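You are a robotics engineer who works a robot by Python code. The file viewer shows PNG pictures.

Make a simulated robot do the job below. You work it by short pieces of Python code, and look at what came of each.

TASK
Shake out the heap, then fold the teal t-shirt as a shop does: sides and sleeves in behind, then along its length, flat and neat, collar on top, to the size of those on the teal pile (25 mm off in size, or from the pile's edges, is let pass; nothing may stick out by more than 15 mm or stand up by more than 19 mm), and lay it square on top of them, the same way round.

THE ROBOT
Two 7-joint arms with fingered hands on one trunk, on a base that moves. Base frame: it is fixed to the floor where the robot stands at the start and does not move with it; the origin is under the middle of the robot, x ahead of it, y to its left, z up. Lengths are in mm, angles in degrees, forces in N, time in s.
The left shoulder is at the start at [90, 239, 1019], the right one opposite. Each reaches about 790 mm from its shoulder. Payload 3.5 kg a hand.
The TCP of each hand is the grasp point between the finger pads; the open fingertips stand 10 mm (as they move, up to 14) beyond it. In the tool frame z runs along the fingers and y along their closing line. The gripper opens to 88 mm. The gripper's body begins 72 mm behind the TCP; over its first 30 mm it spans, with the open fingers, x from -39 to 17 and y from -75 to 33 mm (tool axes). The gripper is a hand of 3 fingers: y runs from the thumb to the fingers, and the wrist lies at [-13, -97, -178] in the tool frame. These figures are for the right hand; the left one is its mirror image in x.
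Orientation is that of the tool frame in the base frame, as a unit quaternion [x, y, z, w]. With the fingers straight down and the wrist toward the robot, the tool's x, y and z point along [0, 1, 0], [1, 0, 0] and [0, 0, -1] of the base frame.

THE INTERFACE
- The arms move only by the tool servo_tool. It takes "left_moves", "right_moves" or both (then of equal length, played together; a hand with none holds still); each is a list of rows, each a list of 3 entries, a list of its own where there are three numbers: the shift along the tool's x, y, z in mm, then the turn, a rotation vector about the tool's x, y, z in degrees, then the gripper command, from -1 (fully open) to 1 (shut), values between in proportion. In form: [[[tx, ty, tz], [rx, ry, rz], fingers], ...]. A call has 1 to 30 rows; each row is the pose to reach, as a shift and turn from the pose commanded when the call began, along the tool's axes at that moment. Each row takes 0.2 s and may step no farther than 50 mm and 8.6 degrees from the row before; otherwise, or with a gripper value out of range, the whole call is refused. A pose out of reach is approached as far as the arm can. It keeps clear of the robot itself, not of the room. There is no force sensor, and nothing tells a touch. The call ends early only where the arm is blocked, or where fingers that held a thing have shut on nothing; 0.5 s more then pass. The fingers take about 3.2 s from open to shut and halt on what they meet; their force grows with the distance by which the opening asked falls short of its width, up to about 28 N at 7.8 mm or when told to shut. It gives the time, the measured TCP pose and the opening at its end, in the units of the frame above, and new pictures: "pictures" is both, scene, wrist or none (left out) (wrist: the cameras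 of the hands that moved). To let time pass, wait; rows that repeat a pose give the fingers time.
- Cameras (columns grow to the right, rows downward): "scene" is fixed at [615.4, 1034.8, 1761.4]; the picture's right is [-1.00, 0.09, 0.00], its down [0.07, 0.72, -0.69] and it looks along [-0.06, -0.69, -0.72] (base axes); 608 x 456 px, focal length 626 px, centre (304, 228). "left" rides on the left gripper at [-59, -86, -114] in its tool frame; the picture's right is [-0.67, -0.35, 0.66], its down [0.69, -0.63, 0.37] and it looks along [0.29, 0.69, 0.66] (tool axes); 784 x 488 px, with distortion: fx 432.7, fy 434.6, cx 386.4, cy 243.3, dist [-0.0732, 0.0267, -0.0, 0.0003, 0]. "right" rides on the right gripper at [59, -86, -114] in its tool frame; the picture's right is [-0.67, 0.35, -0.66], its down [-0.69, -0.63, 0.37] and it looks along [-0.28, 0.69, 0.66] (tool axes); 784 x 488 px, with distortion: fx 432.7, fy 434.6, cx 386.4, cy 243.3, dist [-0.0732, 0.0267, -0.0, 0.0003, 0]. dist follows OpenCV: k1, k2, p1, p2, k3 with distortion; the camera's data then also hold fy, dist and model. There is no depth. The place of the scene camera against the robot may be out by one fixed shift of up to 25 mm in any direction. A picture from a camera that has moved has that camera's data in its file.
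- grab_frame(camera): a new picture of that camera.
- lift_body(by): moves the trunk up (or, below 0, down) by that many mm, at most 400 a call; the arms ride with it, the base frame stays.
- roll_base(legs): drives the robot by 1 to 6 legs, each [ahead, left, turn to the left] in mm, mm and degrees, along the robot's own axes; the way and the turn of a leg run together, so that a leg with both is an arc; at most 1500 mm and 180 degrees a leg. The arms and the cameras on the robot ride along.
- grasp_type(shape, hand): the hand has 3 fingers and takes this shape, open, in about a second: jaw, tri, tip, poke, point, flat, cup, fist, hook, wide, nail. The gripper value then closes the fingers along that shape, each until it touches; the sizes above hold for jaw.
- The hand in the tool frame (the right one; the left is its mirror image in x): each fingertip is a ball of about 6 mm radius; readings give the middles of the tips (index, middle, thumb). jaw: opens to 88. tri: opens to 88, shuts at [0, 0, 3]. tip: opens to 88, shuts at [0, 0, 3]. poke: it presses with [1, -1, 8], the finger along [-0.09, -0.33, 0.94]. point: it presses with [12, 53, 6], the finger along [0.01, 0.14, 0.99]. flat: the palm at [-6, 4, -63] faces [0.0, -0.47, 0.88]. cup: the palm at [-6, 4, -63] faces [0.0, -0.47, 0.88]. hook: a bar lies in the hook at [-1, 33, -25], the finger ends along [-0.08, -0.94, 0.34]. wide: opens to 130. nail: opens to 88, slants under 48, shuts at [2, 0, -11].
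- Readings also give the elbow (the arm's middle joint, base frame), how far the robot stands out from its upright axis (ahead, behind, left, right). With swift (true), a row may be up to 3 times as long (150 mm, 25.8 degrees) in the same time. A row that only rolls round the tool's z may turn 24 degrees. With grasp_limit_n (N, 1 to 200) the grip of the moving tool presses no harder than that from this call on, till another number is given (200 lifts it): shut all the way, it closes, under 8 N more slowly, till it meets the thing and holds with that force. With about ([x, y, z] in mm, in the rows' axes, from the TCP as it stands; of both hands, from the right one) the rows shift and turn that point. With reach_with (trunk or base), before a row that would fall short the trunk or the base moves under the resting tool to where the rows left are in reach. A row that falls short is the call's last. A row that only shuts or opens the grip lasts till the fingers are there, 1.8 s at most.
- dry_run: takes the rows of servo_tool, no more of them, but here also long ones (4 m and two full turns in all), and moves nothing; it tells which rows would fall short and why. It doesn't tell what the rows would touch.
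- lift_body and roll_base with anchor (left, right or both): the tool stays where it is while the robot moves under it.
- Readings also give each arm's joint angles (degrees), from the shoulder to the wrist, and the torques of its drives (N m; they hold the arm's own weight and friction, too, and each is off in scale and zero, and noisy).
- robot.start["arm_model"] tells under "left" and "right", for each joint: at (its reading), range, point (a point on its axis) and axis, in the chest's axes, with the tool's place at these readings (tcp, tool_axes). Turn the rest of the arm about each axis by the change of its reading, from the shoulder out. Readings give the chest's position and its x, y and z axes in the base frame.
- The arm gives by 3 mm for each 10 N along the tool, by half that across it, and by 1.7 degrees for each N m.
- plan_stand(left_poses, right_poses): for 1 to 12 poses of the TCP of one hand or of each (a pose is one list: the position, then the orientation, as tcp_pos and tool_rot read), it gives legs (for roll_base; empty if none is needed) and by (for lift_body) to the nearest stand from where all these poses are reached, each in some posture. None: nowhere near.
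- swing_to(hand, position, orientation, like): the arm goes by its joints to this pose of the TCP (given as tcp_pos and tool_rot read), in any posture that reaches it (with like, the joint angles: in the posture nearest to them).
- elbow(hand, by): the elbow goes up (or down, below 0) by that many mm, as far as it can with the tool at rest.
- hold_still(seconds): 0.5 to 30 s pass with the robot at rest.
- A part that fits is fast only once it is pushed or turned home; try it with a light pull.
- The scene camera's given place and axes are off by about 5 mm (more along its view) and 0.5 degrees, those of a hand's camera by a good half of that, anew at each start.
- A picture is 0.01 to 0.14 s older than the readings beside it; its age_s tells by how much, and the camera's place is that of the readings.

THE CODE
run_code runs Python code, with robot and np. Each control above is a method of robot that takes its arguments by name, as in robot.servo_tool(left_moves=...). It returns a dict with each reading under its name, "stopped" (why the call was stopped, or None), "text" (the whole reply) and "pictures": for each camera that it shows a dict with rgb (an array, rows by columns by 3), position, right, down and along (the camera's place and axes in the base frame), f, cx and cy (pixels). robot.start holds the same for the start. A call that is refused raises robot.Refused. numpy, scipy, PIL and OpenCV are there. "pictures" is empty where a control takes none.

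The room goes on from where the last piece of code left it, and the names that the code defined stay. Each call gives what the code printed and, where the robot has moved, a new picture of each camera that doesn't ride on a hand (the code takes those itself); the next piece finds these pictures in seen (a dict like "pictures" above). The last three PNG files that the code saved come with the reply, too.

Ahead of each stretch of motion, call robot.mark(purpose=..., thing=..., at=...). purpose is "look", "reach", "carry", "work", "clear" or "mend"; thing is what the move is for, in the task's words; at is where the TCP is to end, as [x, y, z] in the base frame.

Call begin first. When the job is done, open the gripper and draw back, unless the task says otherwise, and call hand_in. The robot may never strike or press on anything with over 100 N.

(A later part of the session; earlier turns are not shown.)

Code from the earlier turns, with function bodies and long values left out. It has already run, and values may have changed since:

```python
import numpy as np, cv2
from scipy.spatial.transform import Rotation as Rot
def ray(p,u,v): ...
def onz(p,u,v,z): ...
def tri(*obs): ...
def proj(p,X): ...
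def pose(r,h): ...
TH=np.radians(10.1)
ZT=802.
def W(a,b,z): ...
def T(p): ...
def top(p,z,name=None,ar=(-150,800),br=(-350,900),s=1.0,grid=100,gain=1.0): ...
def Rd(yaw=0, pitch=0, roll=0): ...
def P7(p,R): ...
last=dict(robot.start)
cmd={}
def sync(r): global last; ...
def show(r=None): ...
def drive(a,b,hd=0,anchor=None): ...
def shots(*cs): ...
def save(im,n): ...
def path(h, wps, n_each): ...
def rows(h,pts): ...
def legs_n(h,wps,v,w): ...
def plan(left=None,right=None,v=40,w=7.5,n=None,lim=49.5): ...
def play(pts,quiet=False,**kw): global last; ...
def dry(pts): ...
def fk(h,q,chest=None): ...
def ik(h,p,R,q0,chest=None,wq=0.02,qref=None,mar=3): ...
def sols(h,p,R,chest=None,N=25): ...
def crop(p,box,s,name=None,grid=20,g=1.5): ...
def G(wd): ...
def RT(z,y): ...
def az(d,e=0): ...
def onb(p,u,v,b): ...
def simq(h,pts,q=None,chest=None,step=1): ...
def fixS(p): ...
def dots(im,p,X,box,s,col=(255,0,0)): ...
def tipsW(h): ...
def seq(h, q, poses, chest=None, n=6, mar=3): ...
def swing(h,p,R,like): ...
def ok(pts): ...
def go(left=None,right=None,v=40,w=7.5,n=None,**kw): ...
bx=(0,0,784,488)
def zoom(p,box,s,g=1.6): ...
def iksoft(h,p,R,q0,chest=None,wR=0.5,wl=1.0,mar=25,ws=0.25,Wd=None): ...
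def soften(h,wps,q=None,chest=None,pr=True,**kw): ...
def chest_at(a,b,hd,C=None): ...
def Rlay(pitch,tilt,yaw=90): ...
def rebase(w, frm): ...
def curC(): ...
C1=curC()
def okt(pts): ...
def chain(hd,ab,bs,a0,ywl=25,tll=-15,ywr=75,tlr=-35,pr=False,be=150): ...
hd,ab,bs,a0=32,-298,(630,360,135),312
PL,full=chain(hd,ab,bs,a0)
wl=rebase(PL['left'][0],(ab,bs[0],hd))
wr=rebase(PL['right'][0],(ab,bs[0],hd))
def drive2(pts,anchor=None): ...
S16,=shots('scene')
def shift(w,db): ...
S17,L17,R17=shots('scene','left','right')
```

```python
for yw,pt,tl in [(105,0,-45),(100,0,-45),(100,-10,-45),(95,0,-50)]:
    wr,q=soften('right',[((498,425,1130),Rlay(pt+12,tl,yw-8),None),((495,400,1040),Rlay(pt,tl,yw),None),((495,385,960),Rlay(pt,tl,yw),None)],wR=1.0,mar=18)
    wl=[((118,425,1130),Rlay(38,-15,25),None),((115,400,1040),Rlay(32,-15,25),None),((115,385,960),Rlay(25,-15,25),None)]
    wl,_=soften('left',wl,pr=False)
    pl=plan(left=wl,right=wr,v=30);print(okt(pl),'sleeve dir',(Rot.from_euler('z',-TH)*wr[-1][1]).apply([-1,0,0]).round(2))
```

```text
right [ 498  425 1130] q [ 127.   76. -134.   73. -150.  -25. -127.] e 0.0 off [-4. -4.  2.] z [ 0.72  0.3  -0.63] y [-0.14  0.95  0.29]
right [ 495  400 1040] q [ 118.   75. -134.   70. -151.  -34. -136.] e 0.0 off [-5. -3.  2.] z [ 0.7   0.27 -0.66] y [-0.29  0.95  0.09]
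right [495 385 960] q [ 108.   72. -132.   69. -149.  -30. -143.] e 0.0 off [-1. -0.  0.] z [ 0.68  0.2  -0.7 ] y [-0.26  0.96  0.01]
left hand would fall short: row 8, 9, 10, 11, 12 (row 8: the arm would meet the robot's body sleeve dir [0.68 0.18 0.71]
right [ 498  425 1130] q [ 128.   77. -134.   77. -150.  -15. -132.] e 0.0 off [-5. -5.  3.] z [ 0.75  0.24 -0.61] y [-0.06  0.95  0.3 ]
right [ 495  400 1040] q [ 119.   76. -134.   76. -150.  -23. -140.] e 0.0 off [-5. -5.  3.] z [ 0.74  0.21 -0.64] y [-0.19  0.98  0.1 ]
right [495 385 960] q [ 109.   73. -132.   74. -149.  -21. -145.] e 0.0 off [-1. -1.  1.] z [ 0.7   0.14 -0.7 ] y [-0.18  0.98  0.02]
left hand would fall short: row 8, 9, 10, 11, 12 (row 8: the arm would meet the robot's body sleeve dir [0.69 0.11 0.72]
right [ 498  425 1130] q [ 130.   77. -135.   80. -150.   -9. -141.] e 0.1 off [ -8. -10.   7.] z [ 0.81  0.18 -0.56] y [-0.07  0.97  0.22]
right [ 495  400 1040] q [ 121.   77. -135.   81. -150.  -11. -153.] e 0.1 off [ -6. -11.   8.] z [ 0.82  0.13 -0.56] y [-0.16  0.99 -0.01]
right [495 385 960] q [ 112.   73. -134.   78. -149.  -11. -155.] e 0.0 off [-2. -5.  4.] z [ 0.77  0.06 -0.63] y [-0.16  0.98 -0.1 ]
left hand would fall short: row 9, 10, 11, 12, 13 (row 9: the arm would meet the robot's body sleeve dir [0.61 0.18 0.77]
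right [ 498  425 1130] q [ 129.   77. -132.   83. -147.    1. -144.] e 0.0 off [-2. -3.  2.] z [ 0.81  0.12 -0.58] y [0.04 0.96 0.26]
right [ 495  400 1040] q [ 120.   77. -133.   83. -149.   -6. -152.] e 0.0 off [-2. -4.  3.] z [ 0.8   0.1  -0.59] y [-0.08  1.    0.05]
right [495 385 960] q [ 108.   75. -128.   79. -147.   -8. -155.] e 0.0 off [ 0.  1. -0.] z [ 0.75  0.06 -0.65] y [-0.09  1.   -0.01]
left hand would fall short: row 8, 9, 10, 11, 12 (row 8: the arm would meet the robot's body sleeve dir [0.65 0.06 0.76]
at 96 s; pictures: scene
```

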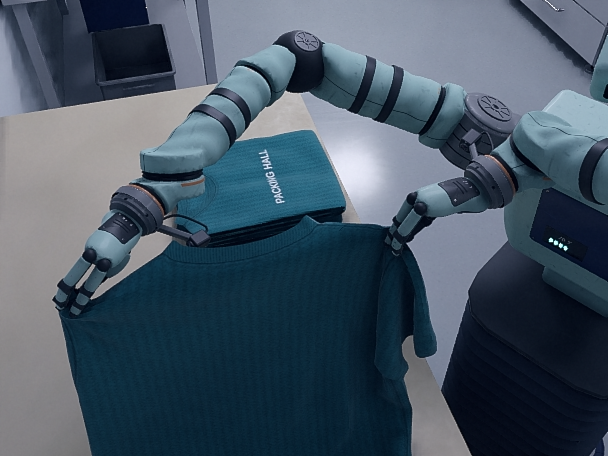

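```python
wr,q=soften('right',[((500,440,1130),Rlay(14,-45,98),None),((498,432,1060),Rlay(0,-45,106),None)],wR=1.0,mar=18)
wl,_=soften('left',[((122,440,1130),Rlay(38,-15,25),None),((119,432,1060),Rlay(32,-15,25),None)],pr=False)
r=go(left=wl,right=wr,v=30)
S18,L18,R18=shots('scene','left','right');crop(S18,(0,0,608,456),2,'s.png',grid=40,g=1.5)
save(np.vstack([crop(L18,bx,1.2,grid=40,g=1.4),crop(R18,bx,1.2,grid=40,g=1.4)]),'a.png')
```

```text
right [ 500  440 1130] q [ 125.   73. -133.   70. -149.  -26. -125.] e 0.0 off [-3. -3.  2.] z [ 0.71  0.31 -0.64] y [-0.15  0.94  0.29]
right [ 498  432 1060] q [ 119.   70. -134.   65. -151.  -36. -131.] e 0.0 off [-5. -3.  2.] z [ 0.69  0.29 -0.66] y [-0.31  0.95  0.09]
stopped None t 97.8 base [55.4, 390.3, 42.1] trunk [-209.0, 245.0] chest [77.7, 406.9, 1132.4]
left T [ 119.7  433.5 1059.7] dcmd [ 0.4  1.6 -0.3] dR 0.4 w 0.0 elbowT [-114.  632. 1340.] q [142.0, 14.0, -96.0, 114.0, -150.0, 94.0, -71.0]
right T [ 498.2  433.9 1059.7] dcmd [-0.1  1.9 -0.3] dR 0.3 w 0.0 elbowT [ 167.  160. 1262.] q [118.0, 71.0, -132.0, 67.0, -154.0, -35.0, -130.0]
at 99 s; pictures: scene, s.png, a.png
```

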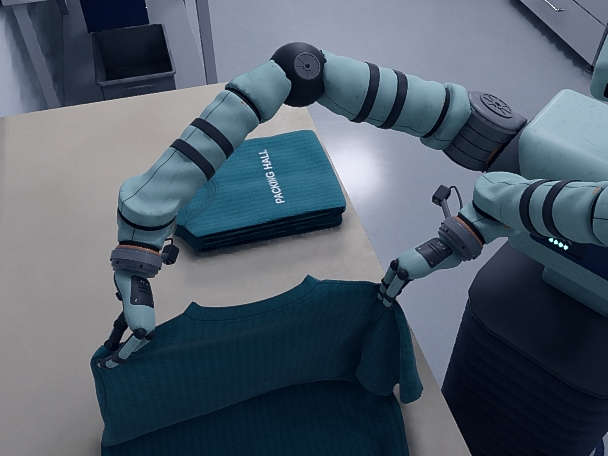

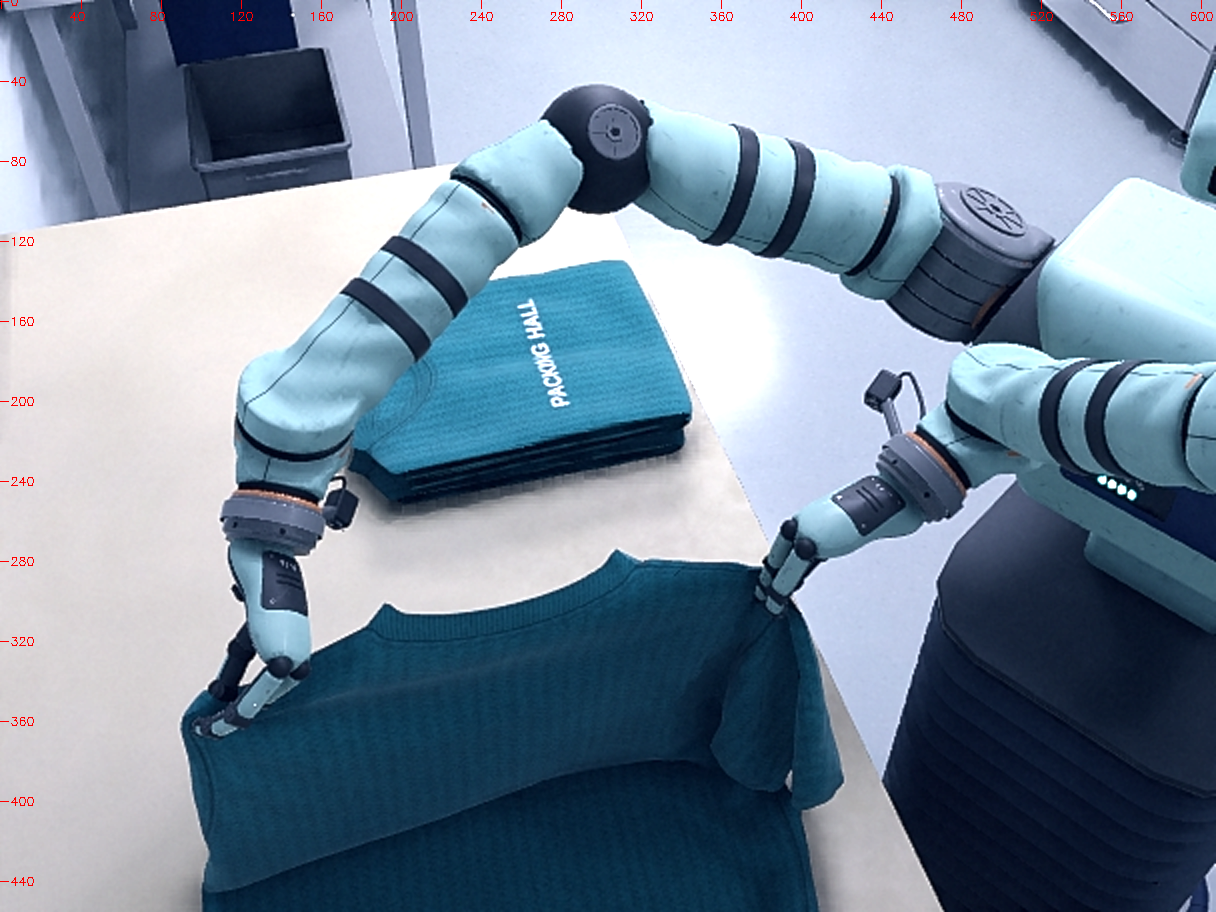

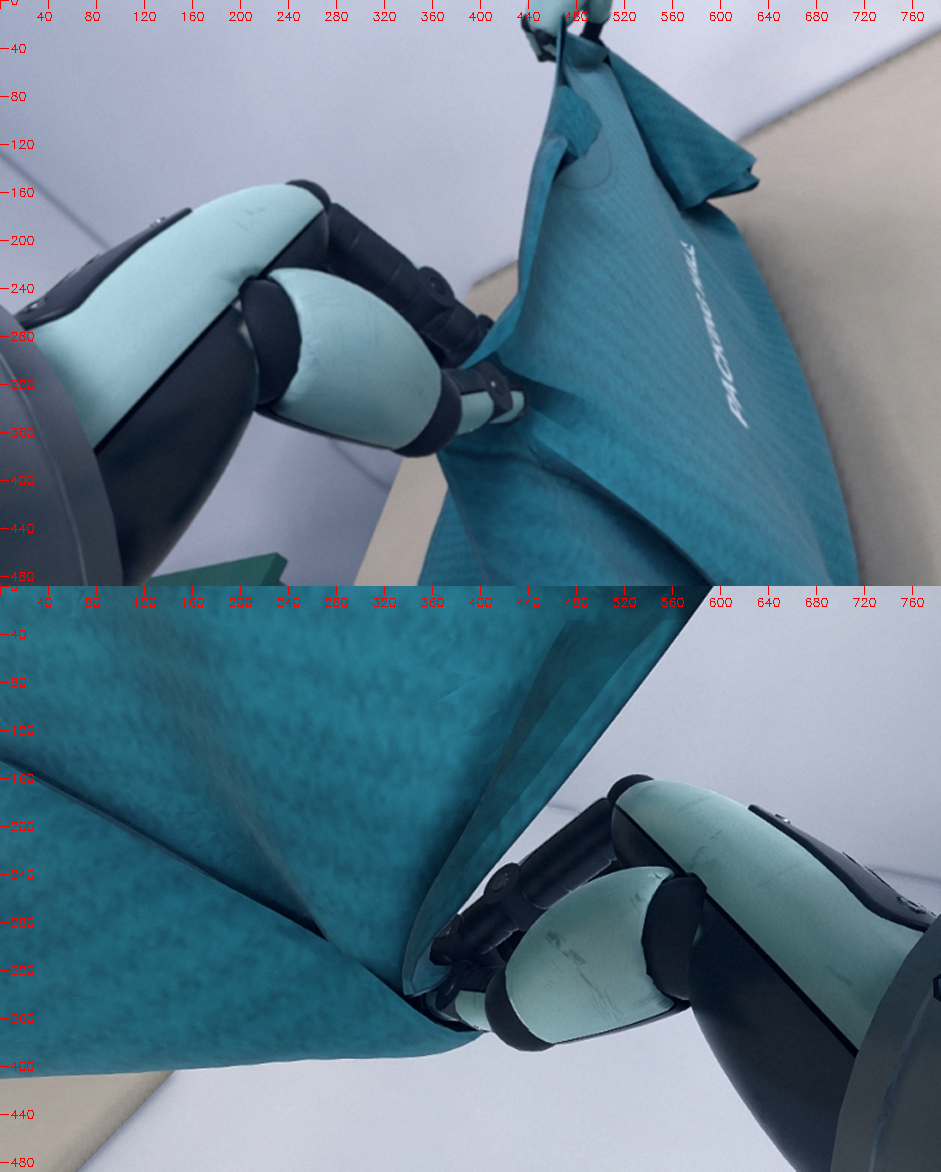

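```python
r=drive2([(-298,250,hd)])
bl=T(cmd['left'][0]);br=T(cmd['right'][0])
wl,_=soften('left',[((bl[0]+6,bl[1]-4,965),Rlay(27,-15,25),None)],pr=False)
r=go(left=wl,right=[((br[0]-22,br[1]-4,965),None,None)],v=25)
S19,L19=shots('scene','left');crop(S19,(0,100,608,456),2,'s.png',grid=40,g=1.5)
crop(L19,bx,1.6,'a.png',grid=40,g=1.4)
```

```text
stopped None t 102.1 base [82.2, 270.4, 42.1] trunk [-209.0, 245.0] chest [103.2, 283.1, 1131.4]
left T [ 122.7  308.  1059.7] dcmd [0. 0. 0.] dR 0.0 w 0.0 elbowT [ -85.  541. 1290.] q [130.0, 15.0, -86.0, 114.0, -164.0, 109.0, -86.0]
right T [ 501.4  308.3 1059.2] dcmd [0. 0. 0.] dR 0.0 w 0.0 elbowT [ 170.   34. 1263.] q [119.0, 71.0, -133.0, 67.0, -154.0, -35.0, -130.0]
base T [-296.7  251.8    0. ]
stopped None t 105.4 base [82.2, 270.6, 42.1] trunk [-209.0, 245.0] chest [104.2, 284.8, 1127.5]
left T [132.5 307.4 962.7] dcmd [ 3.2  4.  -2.3] dR 0.3 w 0.0 elbowT [ -61.  514. 1240.] q [125.0, 6.0, -95.0, 106.0, -161.0, 104.0, -81.0]
right T [483.5 308.2 962.6] dcmd [ 3.4  4.6 -2.4] dR 0.0 w 0.0 elbowT [ 184.   18. 1210.] q [104.0, 74.0, -121.0, 74.0, -150.0, -25.0, -148.0]
at 106 s; pictures: scene, s.png, a.png
```

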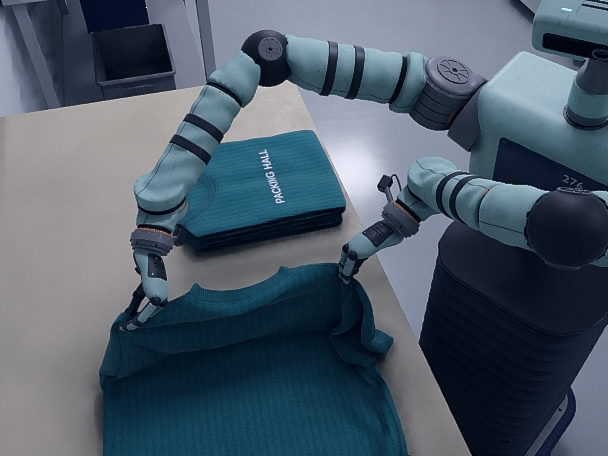

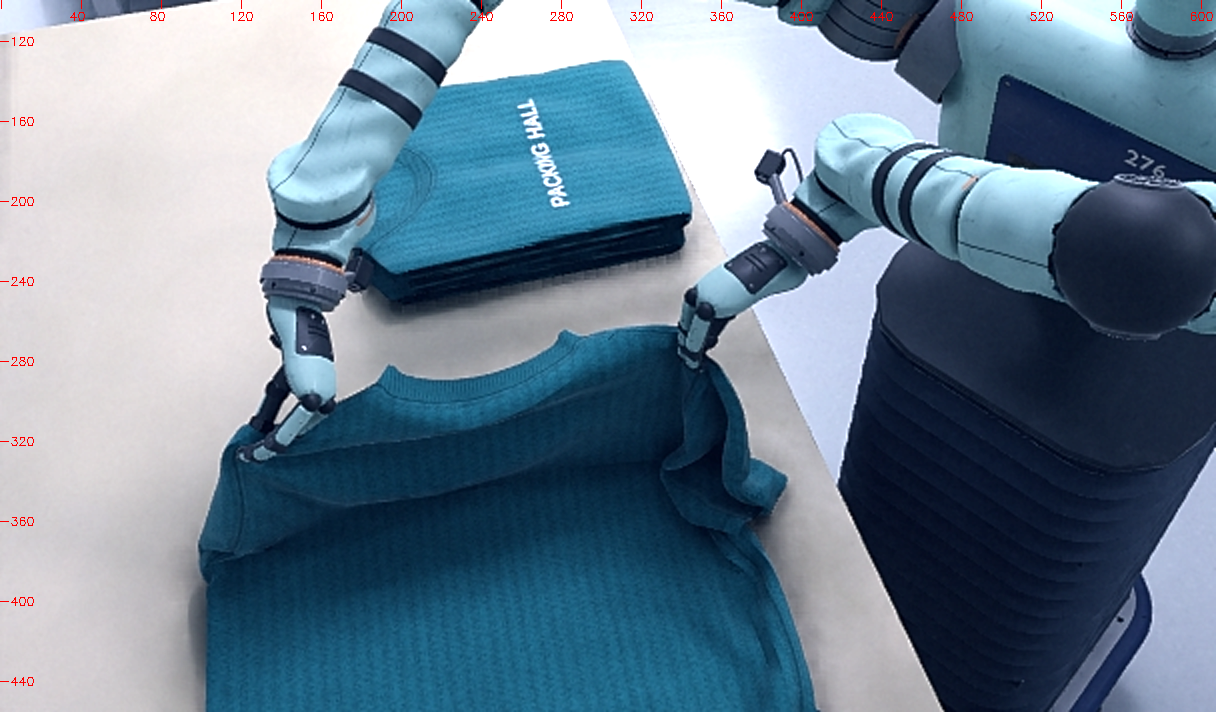

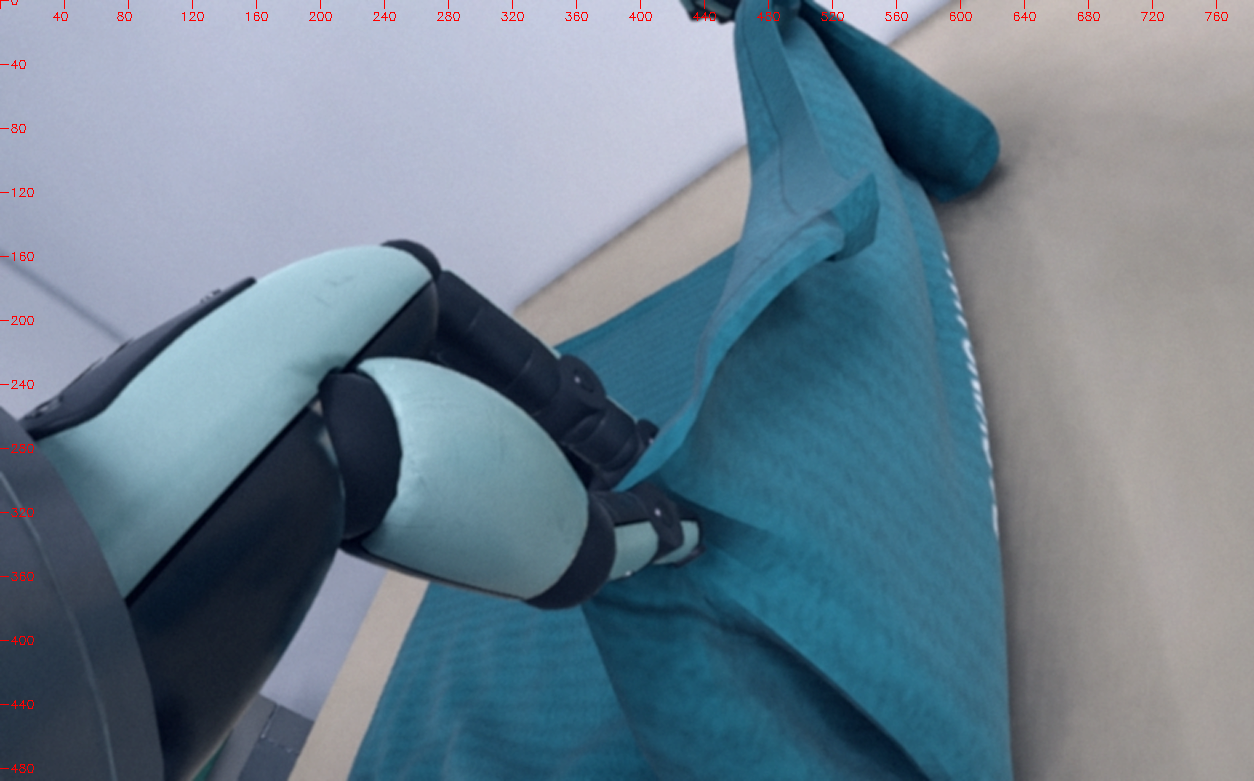

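```python
r=drive2([(-385,175,hd)])
S20,L20=shots('scene','left');crop(S20,(0,100,608,456),2,'s.png',grid=40,g=1.5)
crop(L20,bx,1.6,'a.png',grid=40,g=1.4)
```

```text
stopped None t 108.3 base [10.7, 176.3, 42.0] trunk [-205.0, 249.0] chest [29.4, 191.8, 1127.5]
left T [ 43.5 229.7 963. ] dcmd [0. 0. 0.] dR 0.0 w 0.0 elbowT [-150.  437. 1240.] q [125.0, 6.0, -95.0, 106.0, -161.0, 104.0, -81.0]
right T [393.5 230.7 963.1] dcmd [0. 0. 0.] dR 0.0 w 0.0 elbowT [  93.  -60. 1211.] q [104.0, 74.0, -121.0, 74.0, -150.0, -25.0, -148.0]
base T [-383.5  171.7    0. ]
at 109 s; pictures: scene, s.png, a.png
```

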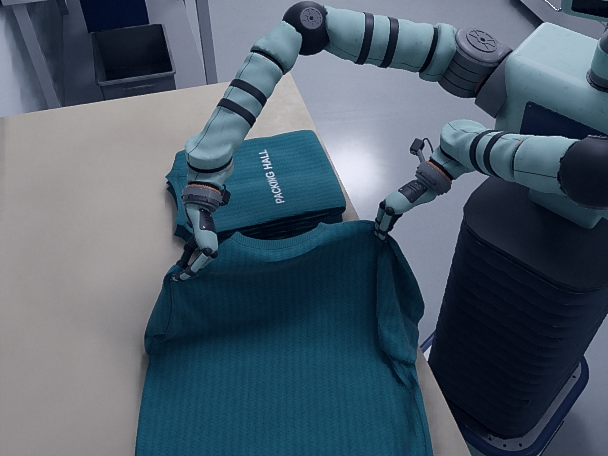

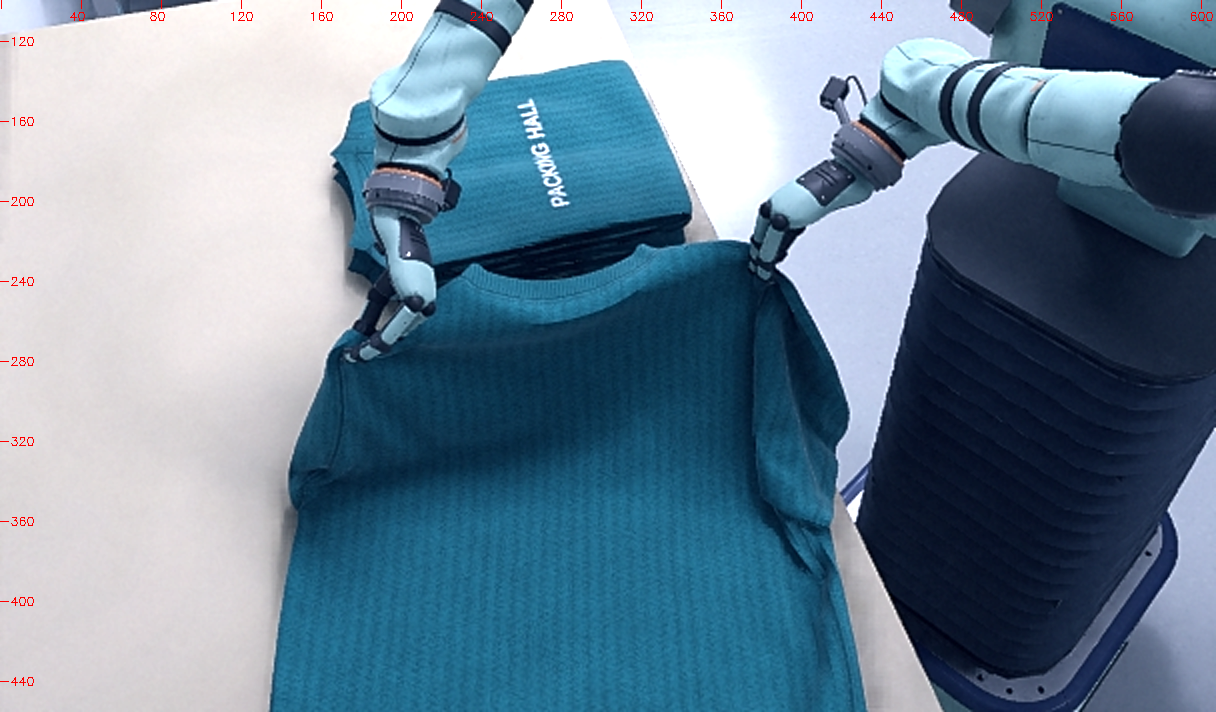

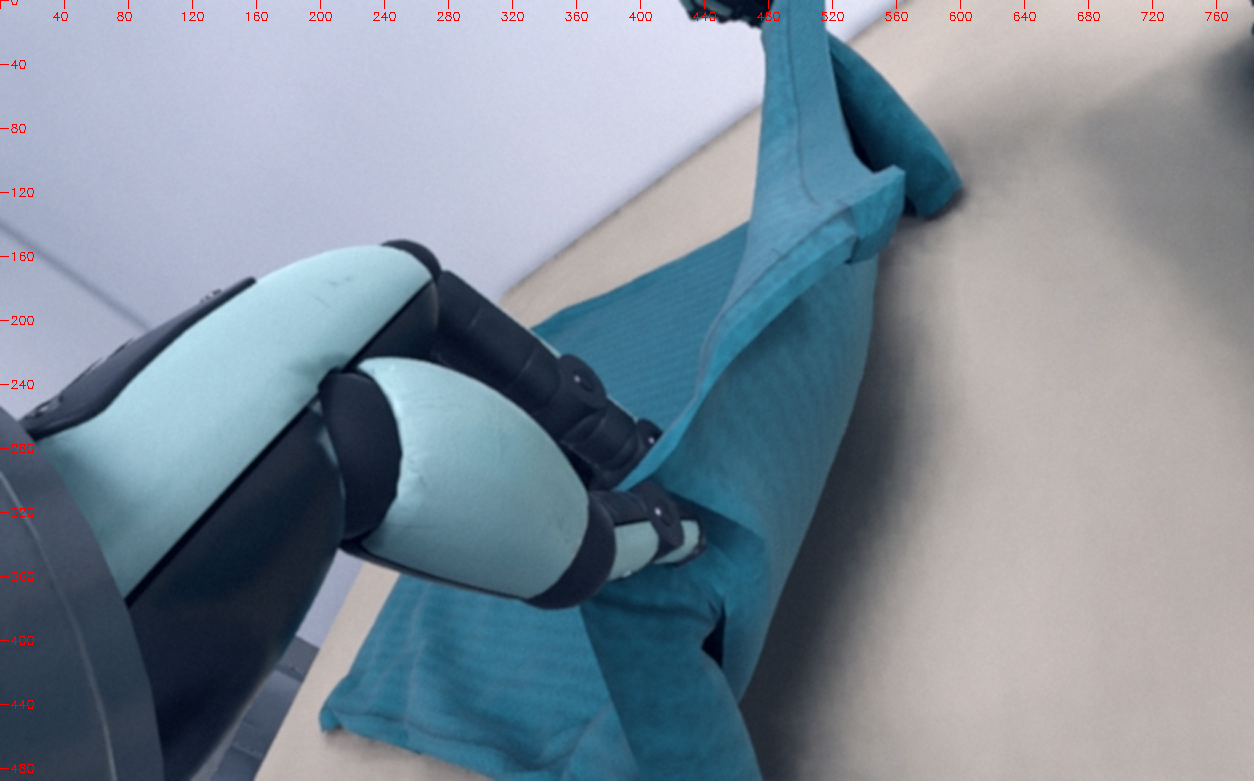

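```python
print('sleeve tip',T(onz(L20,600,118,806)).round(),T(onz(L20,580,135,806)).round(),'before',T(onz(L19,622,100,806)).round(),T(onz(L19,592,125,806)).round())
print('hem near',T(onz(L20,203,455,806)).round(),'far edge',T(onz(L20,333,208,806)).round(),T(onz(L20,465,137,806)).round(),'hem',T(onz(L20,250,360,806)).round())
print('table',T(onz(L20,160,487,ZT)).round(),T(onz(L20,226,352,ZT)).round(),T(onz(L20,315,182,ZT)).round())
top(S20,806,'a.png',(-150,800),(-100,650))
```

```text
sleeve tip [378. 184. 806.] [367. 206. 806.] before [477. 238. 806.] [462. 271. 806.]
hem near [ 98. 739. 806.] far edge [564. 679. 806.] [514. 362. 806.] hem [240. 730. 806.]
table [ 61. 845. 802.] [289. 857. 802.] [790. 858. 802.]
at 109 s; pictures: a.png
```

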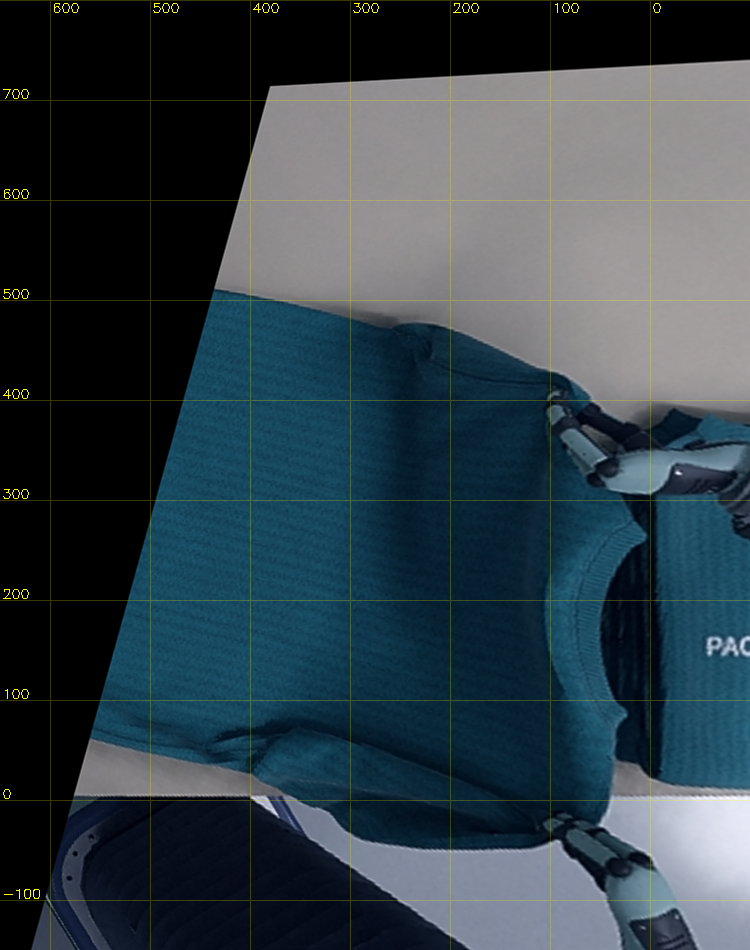

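```python
robot.mark(purpose='carry',thing='teal t-shirt',at=W(108,160,820).tolist())
wr,q=soften('right',[((408,212,890),Rlay(5,-32,85),None)],wR=1.0,mar=18)
wl,_=soften('left',[((40,226,890),Rlay(20,-12,32),None)])
p,R=W(*wr[0][0]),wr[0][1];print('cam',T(p+R.apply([59,-86,-114])).round())
r=go(left=wl,right=wr,v=25)
r=drive2([(-305,122,hd)])
S21,L21=shots('scene','left');crop(S21,(0,100,608,456),2,'s.png',grid=40,g=1.5)
crop(L21,bx,1.6,'a.png',grid=40,g=1.4)
```

```text
right [408 212 890] q [ 103.   64. -130.   68. -143.  -13. -133.] e 0.0 off [-1. -1.  1.] z [ 0.55  0.04 -0.83] y [0.09 0.99 0.1 ]
left [ 40 226 890] q [ 132.   -5. -109.   97. -144.   88.  -60.] e 0.0 off [ 5.  7. -2.] z [ 0.27  0.06 -0.96] y [0.81 0.53 0.26]
cam [289. 130. 944.]
4 rows: left hand would fall short: row 3, 4 (row 3: the arm would meet the robot's body; short by 14.0 mm and 1.0 degrees; another posture of the arm reaches the last pose; with reach_with the robot looks for a place from which the rows are in reach)
left fingertips at the last pose, as now bent (base frame): [[423.0, 301.0, 888.0], [410.0, 311.0, 886.0], [415.0, 301.0, 887.0]]
right fingertips at the last pose, as now bent (base frame): [[780.0, 353.0, 886.0], [793.0, 357.0, 893.0], [787.0, 350.0, 891.0]]
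Traceback (most recent call last):
  File "code47", line 6, in <module>
    r=go(left=wl,right=wr,v=25)
  File "code20", line 12, in go
    if not ok(pl): raise RuntimeError('not in reach')
                   ^^^^^^^^^^^^^^^^^^^^^^^^^^^^^^^^^^
RuntimeError: not in reach
at 109 s; pictures: scene
```

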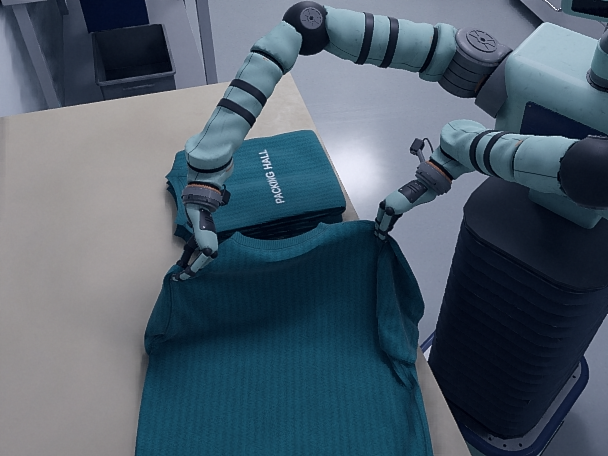

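```python
for al,bl_,yw,tl in [(55,232,10,0),(55,232,25,-10),(62,240,20,0),(50,230,0,10)]:
    wr,q=soften('right',[((al+368,bl_-16,890),Rlay(8,-32,82),None),((al+376,bl_-42,820),Rlay(10,-28,78),None)],wR=1.0,mar=18,pr=False)
    wl,_=soften('left',[((al,bl_,890),Rlay(18,tl,yw),None),((al,bl_-18,820),Rlay(12,tl,yw+8),None)],pr=False)
    p,R=W(*wr[1][0]),wr[1][1]
    print(al,bl_,yw,tl,okt(plan(left=wl,right=wr,v=25)),'cam',T(p+R.apply([59,-86,-114])).round())
```

```text
55 232 10 0 OK cam [307. 117. 877.]
55 232 25 -10 OK cam [307. 117. 877.]
62 240 20 0 OK cam [314. 126. 876.]
50 230 0 10 OK cam [302. 115. 877.]
at 109 s; pictures: scene
```

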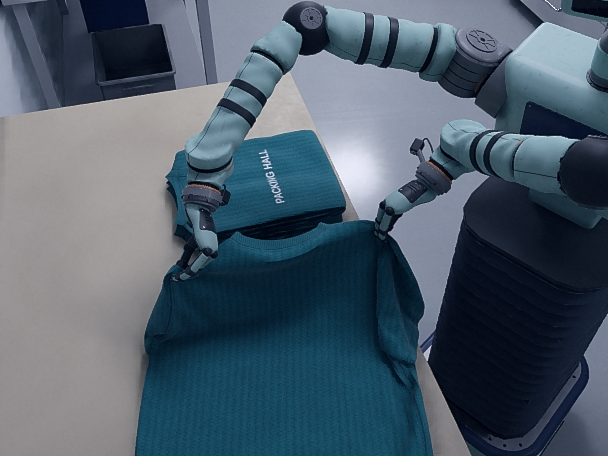

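```python
wr,q=soften('right',[((423,216,890),Rlay(5,-30,80),None)],wR=1.0,mar=18,pr=False)
wl,_=soften('left',[((55,232,890),Rlay(18,-10,25),None)],pr=False)
r=go(left=wl,right=wr,v=25,quiet=True)
r=drive2([(-330,120,hd)])
bl=T(cmd['left'][0]);br=T(cmd['right'][0])
for pt,tl,yw in [(2,-20,65),(5,-22,60),(8,-25,55)]:
    wr,q=soften('right',[((br[0]+6,br[1]-24,822),Rlay(pt,tl,yw),None)],wR=1.0,mar=18)
    wl,_=soften('left',[((bl[0],bl[1]-18,822),Rlay(12,-10,33),None)],pr=False)
    p,R=W(*wr[0][0]),wr[0][1];pl=plan(left=wl,right=wr,v=20)
    print(okt(pl),'cam',T(p+R.apply([59,-86,-114])).round())
S21,L21=shots('scene','left');crop(S21,(0,100,608,456),2,'s.png',grid=40,g=1.5)
```

```text
stopped None t 114.2 base [76.4, 130.5, 42.3] trunk [-206.0, 248.0] chest [93.0, 149.3, 1128.2]
left T [109.  179.7 890.3] dcmd [0. 0. 0.] dR 0.0 w 0.0 elbowT [ -84.  390. 1175.] q [113.0, 2.0, -97.0, 97.0, -163.0, 101.0, -86.0]
right T [476.7 164.9 890.9] dcmd [0. 0. 0.] dR 0.0 w 0.0 elbowT [ 162.  -60. 1193.] q [103.0, 62.0, -131.0, 65.0, -142.0, -12.0, -129.0]
base T [-326.9  115.1    0. ]
right [483. 141. 822.] q [  94.   56. -133.   56. -141.   -9. -114.] e 0.0 off [-4. -3.  2.] z [ 0.4  -0.07 -0.91] y [0.42 0.9  0.12]
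OK cam [353.  97. 893.]
right [483. 141. 822.] q [  95.   56. -132.   58. -135.   -2. -121.] e 0.0 off [-2. -1.  1.] z [ 0.4  -0.1  -0.91] y [0.5  0.86 0.12]
OK cam [349. 108. 892.]
right [483. 141. 822.] q [  94.   57. -127.   60. -138.    7. -123.] e 0.0 off [ 1.  1. -1.] z [ 0.4  -0.14 -0.91] y [0.57 0.81 0.12]
OK cam [346. 120. 891.]
at 116 s; pictures: scene, s.png
```

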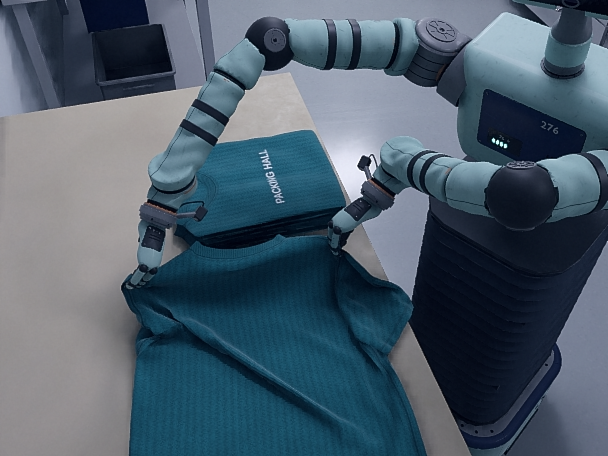

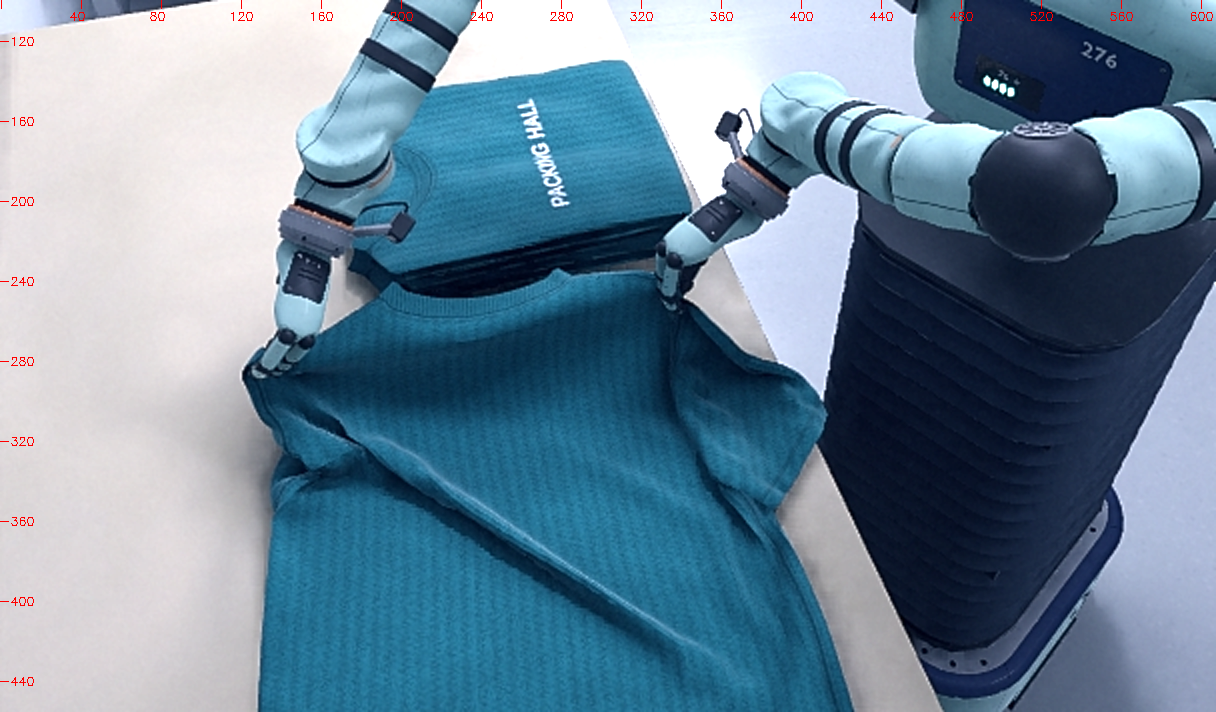

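```python
a=top(S21,806,None,(-100,700),(0,900));b=top(L21,806,None,(-100,700),(0,900),gain=1.3)
save(np.hstack([a,b]),'a.png')
crop(L21,bx,1.6,'b.png',grid=40,g=1.4)
```

```text
at 116 s; pictures: a.png, b.png
```

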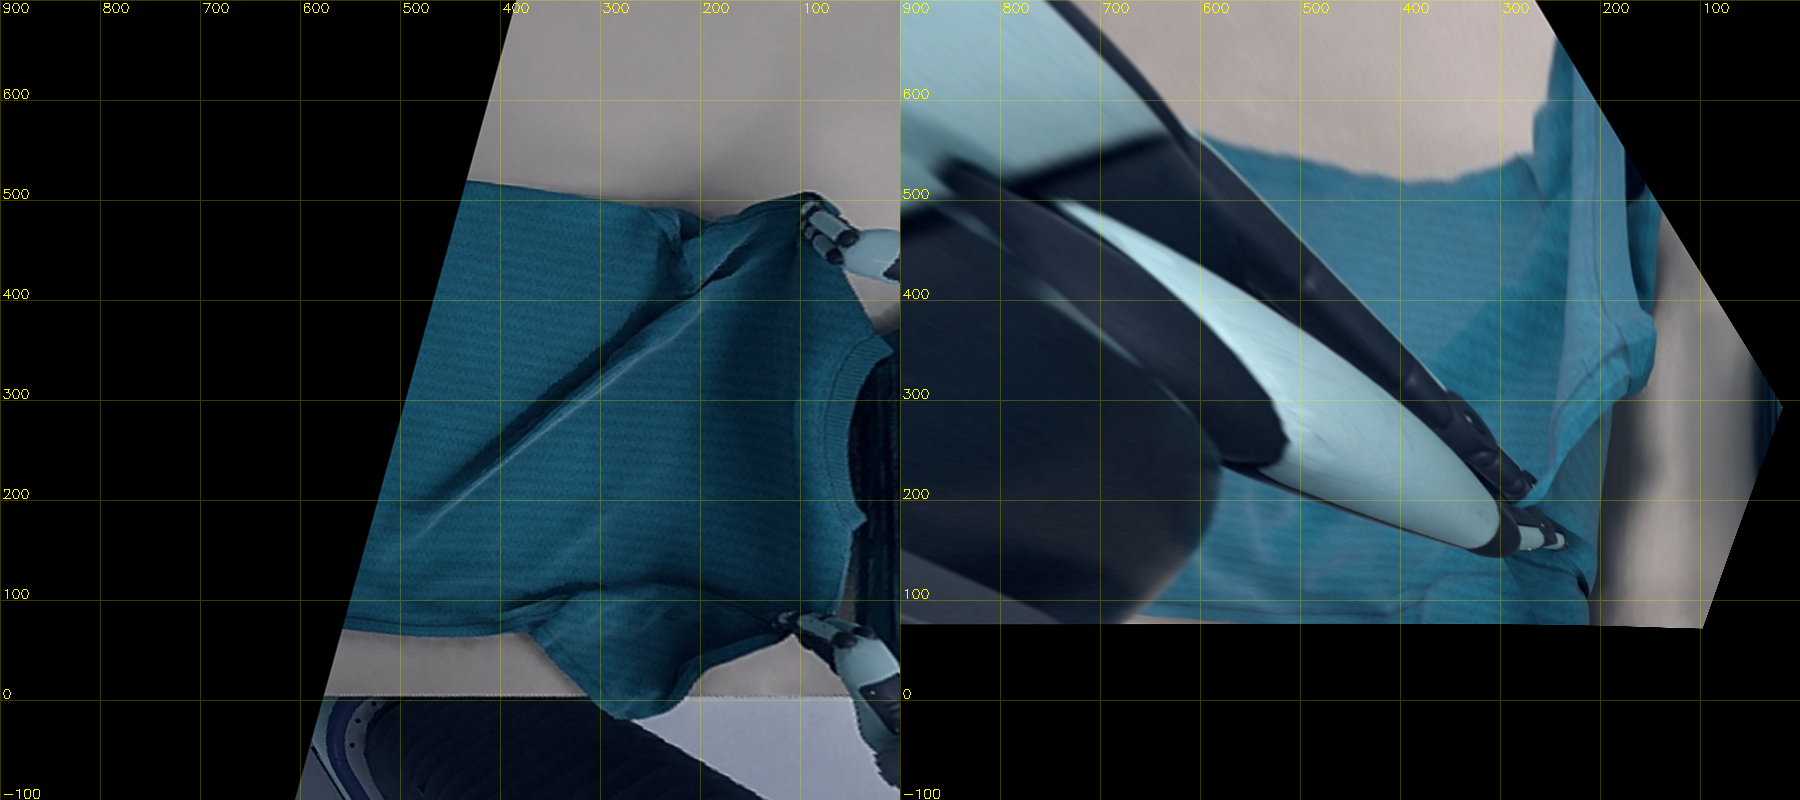

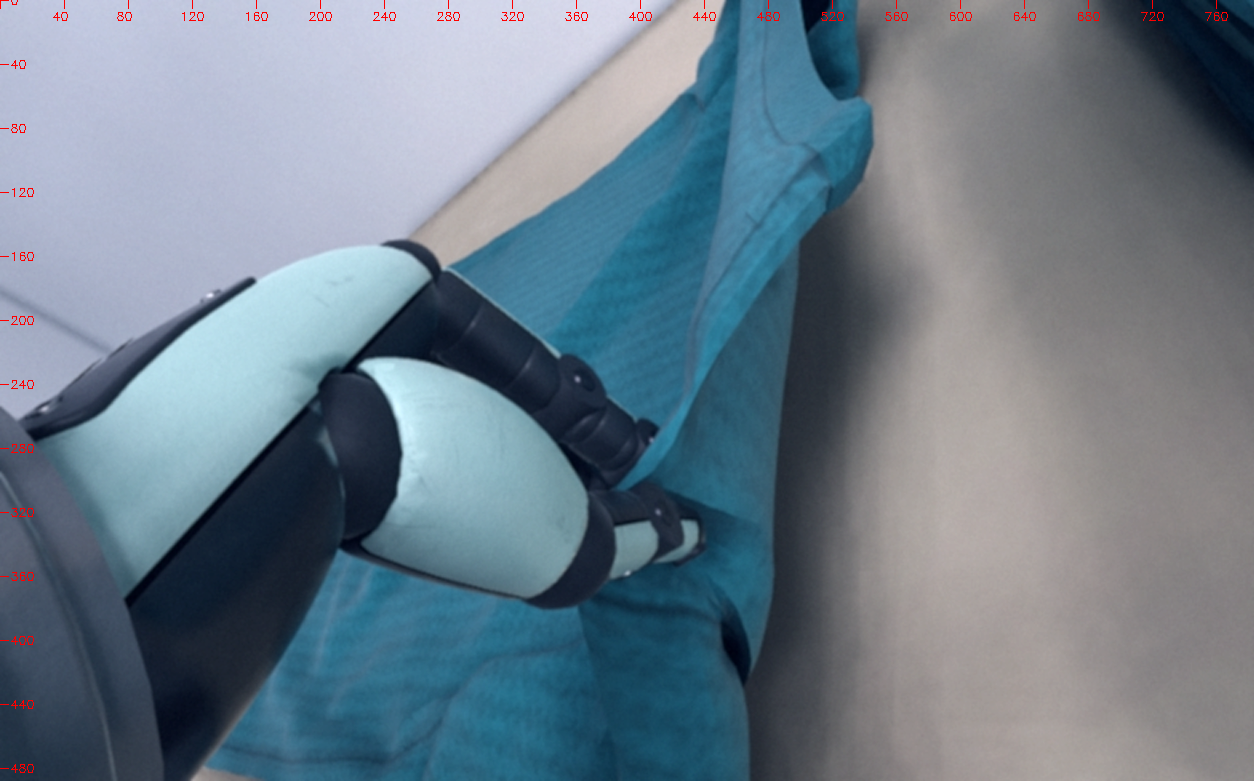

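```python
for al,yw,tl in [(88,25,-10),(88,10,0),(95,10,0),(100,10,0)]:
    wr,q=soften('right',[((al+374,118,824),Rlay(5,-22,58),None)],wR=1.0,mar=18,pr=False)
    wl,_=soften('left',[((al,166,821),Rlay(12,tl,yw),None)],pr=False)
    p,R=W(*wr[0][0]),wr[0][1];pl=plan(left=wl,right=wr,v=20);t=okt(pl)
    print(al,t,'cam',T(p+R.apply([59,-86,-114])).round())
    if t=='OK': r=play(pl);break
S22,=shots('scene');crop(S22,(0,100,608,456),2,'s.png',grid=40,g=1.5)
```

```text
88 OK cam [330.  90. 900.]
stopped None t 117.6 base [76.2, 130.7, 42.3] trunk [-206.0, 248.0] chest [91.6, 149.8, 1128.3]
left T [ 87.6 165.8 821.5] dcmd [-0.3 -0.3  0.5] dR 0.3 w 0.0 elbowT [ -83.  384. 1127.] q [105.0, -2.0, -100.0, 92.0, -161.0, 95.0, -84.0]
right T [461.1 118.  824.4] dcmd [-0.9 -0.1  0.4] dR 0.2 w 0.0 elbowT [ 163.  -67. 1170.] q [97.0, 63.0, -130.0, 68.0, -136.0, 4.0, -125.0]
at 118 s; pictures: scene, s.png
```

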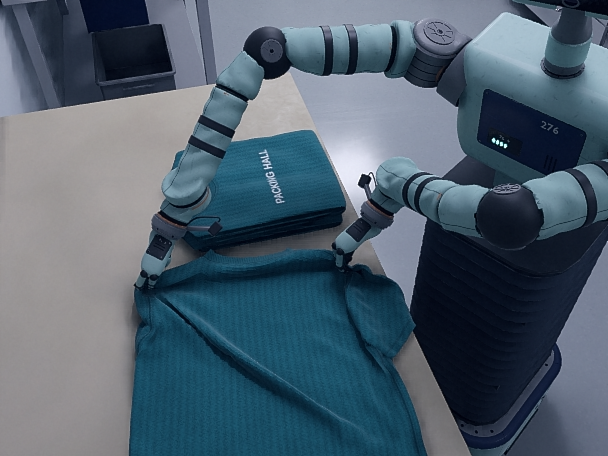

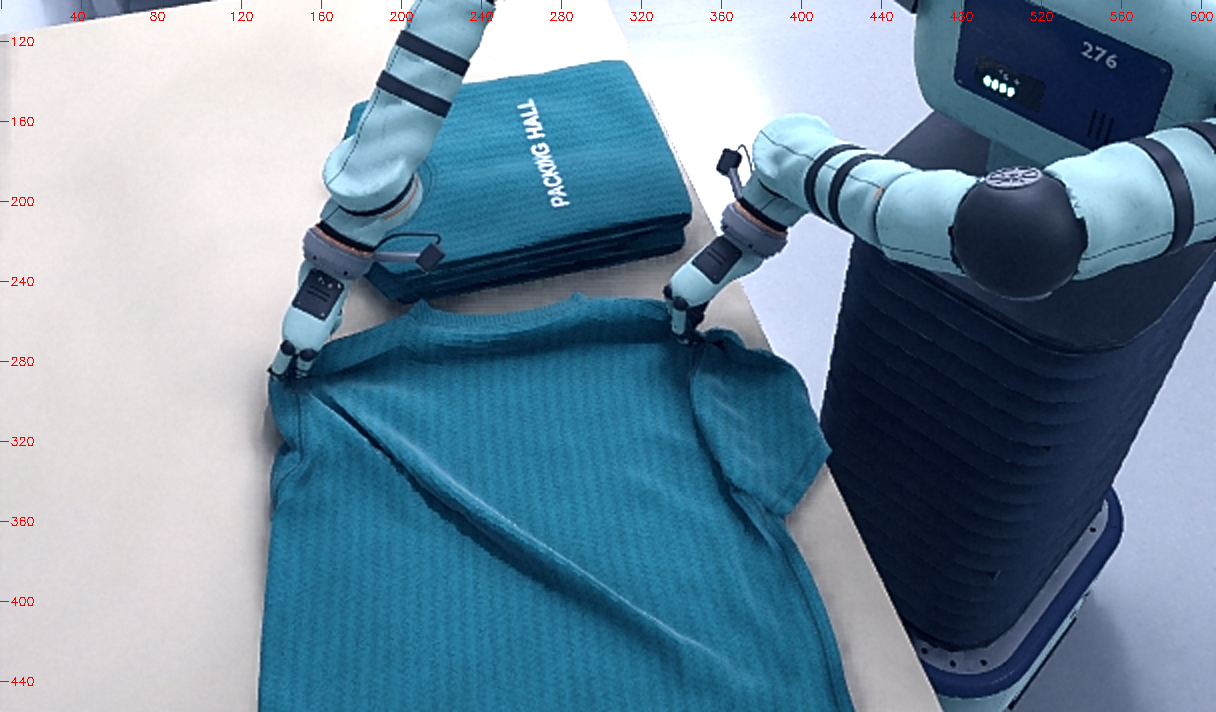

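```python
robot.mark(purpose='work',thing='teal t-shirt',at=W(82,136,821).tolist())
for al,yw,tl in [(80,25,-10),(80,10,0),(84,0,10),(88,-10,15)]:
    wl,_=soften('left',[((al,136,821),Rlay(12,tl,yw),None)],pr=False)
    pl=plan(left=wl,right=[((al+376,120,822),None,None)],v=12);t=okt(pl);print(al,t)
    if t=='OK': r=play(pl);break
S22,=shots('scene');crop(S22,(0,100,608,456),2,'s.png',grid=40,g=1.5)
```

```text
80 OK
stopped None t 120.3 base [76.2, 130.7, 42.3] trunk [-206.0, 248.0] chest [91.7, 149.6, 1128.2]
left T [ 79.6 136.6 822.2] dcmd [-0.5  0.5  1.2] dR 0.3 w 0.0 elbowT [ -82.  373. 1122.] q [105.0, -4.0, -98.0, 91.0, -160.0, 94.0, -84.0]
right T [455.7 120.8 822.5] dcmd [-0.4  0.8  0.5] dR 0.2 w 0.0 elbowT [ 163.  -72. 1168.] q [96.0, 64.0, -128.0, 70.0, -138.0, 6.0, -126.0]
at 121 s; pictures: scene, s.png
```

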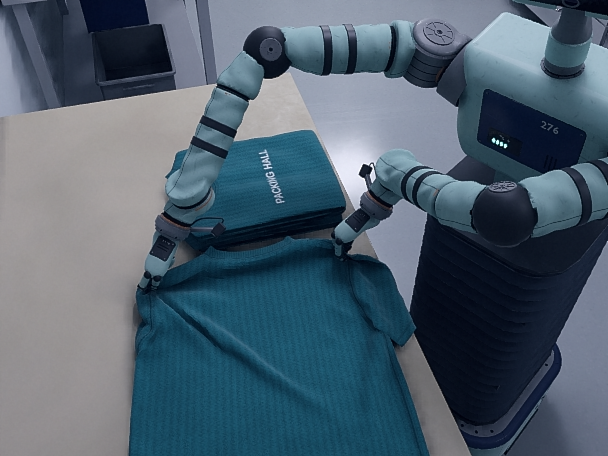

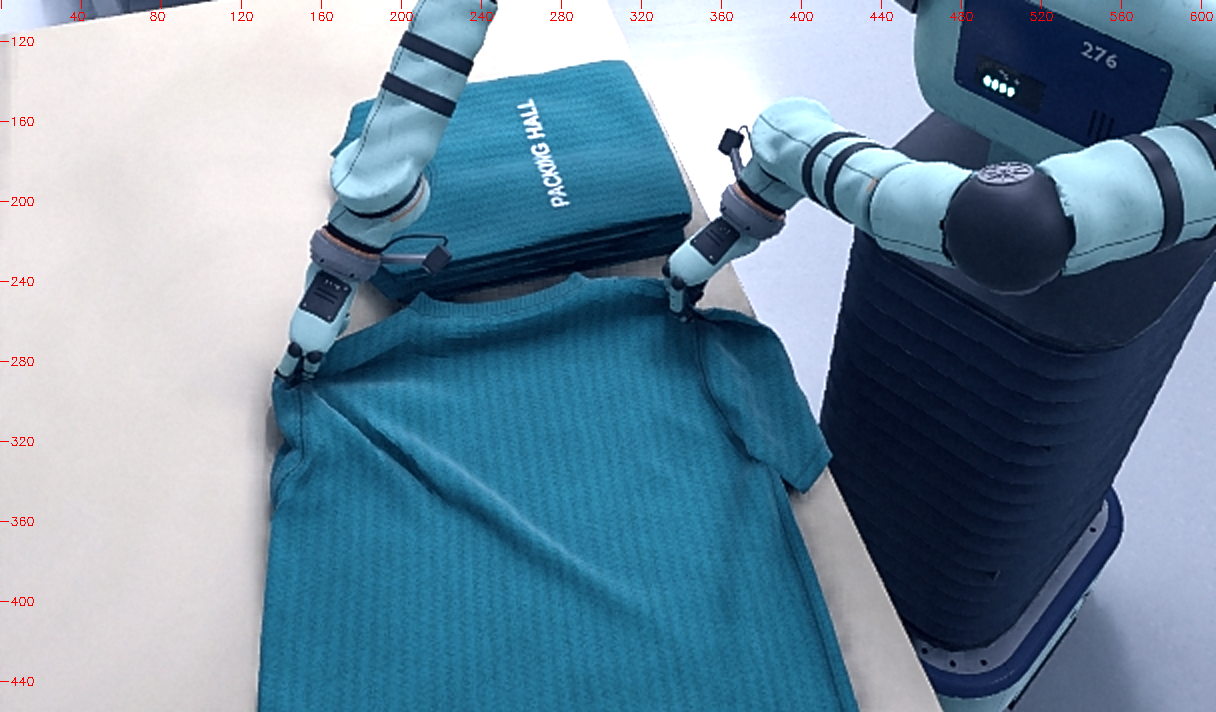

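```python
def rel(x,y,z):
    X,Y,h_=last['robot x, y, heading'];return T(np.array([X,Y,0])+Rot.from_euler('z',h_,degrees=True).apply([x,y,z]))
def hdg(): return last['robot x, y, heading'][2]-np.degrees(TH)
robot.mark(purpose='clear',thing='teal t-shirt',at=W(*rel(470,220,1040)).tolist())
r=go(left=[(None,None,G(30))],right=[(None,None,G(30))],n=[1],quiet=True)
wl=[((78,122,850),None,G(34)),((85,135,920),None,G(40)),(rel(470,60,1010),Rd(hdg()-5,0),G(46)),(rel(470,220,1050),Rd(hdg()-10,-10),G(50))]
wr=[((452,106,855),None,G(34)),((440,115,925),None,G(40)),(rel(600,-300,1010),Rd(hdg()+15,5,-5),G(46)),(rel(470,-220,1050),Rd(hdg()+10,-10),G(50))]
pl=plan(left=wl,right=wr,v=40);t=okt(pl);print(t)
if t=='OK':
    r=play(pl)
    robot.mark(purpose='reach',thing='teal t-shirt',at=W(70,690,1050).tolist())
    r=drive2([(-410,460,0)])
    S23,L23,R23=shots('scene','left','right')
    save(np.vstack([crop(L23,bx,1.3,grid=40,g=1.3),crop(R23,bx,1.3,grid=40,g=1.3)]),'a.png')
```

```text
OK
stopped None t 126.3 base [76.2, 130.7, 42.3] trunk [-206.0, 248.0] chest [89.6, 150.7, 1129.0]
left T [ -47.7  552.3 1049.9] dcmd [-1.2  0.2 -0.1] dR 0.2 w 49.5 elbowT [-383.  639. 1265.] q [117.0, 84.0, -93.0, 122.0, -112.0, 78.0, -148.0]
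right T [ 186.8  180.6 1050. ] dcmd [-1.3  0.8  0. ] dR 0.3 w 48.6 elbowT [  86. -145. 1319.] q [143.0, 81.0, -125.0, 121.0, -101.0, 62.0, -145.0]
stopped None t 128.7 base [-63.1, 465.5, 8.1] trunk [-207.0, 248.0] chest [-42.3, 461.9, 1129.0]
left T [  67.3  662.2 1050.7] dcmd [0. 0. 0.] dR 0.0 w 49.5 elbowT [-162.  925. 1265.] q [117.0, 84.0, -93.0, 122.0, -112.0, 78.0, -148.0]
right T [  51.9  221.8 1049.7] dcmd [0. 0. 0.] dR 0.0 w 48.6 elbowT [-215.   11. 1319.] q [143.0, 82.0, -125.0, 121.0, -101.0, 62.0, -145.0]
base T [-405.5  469.4    0. ]
at 129 s; pictures: scene, a.png
```

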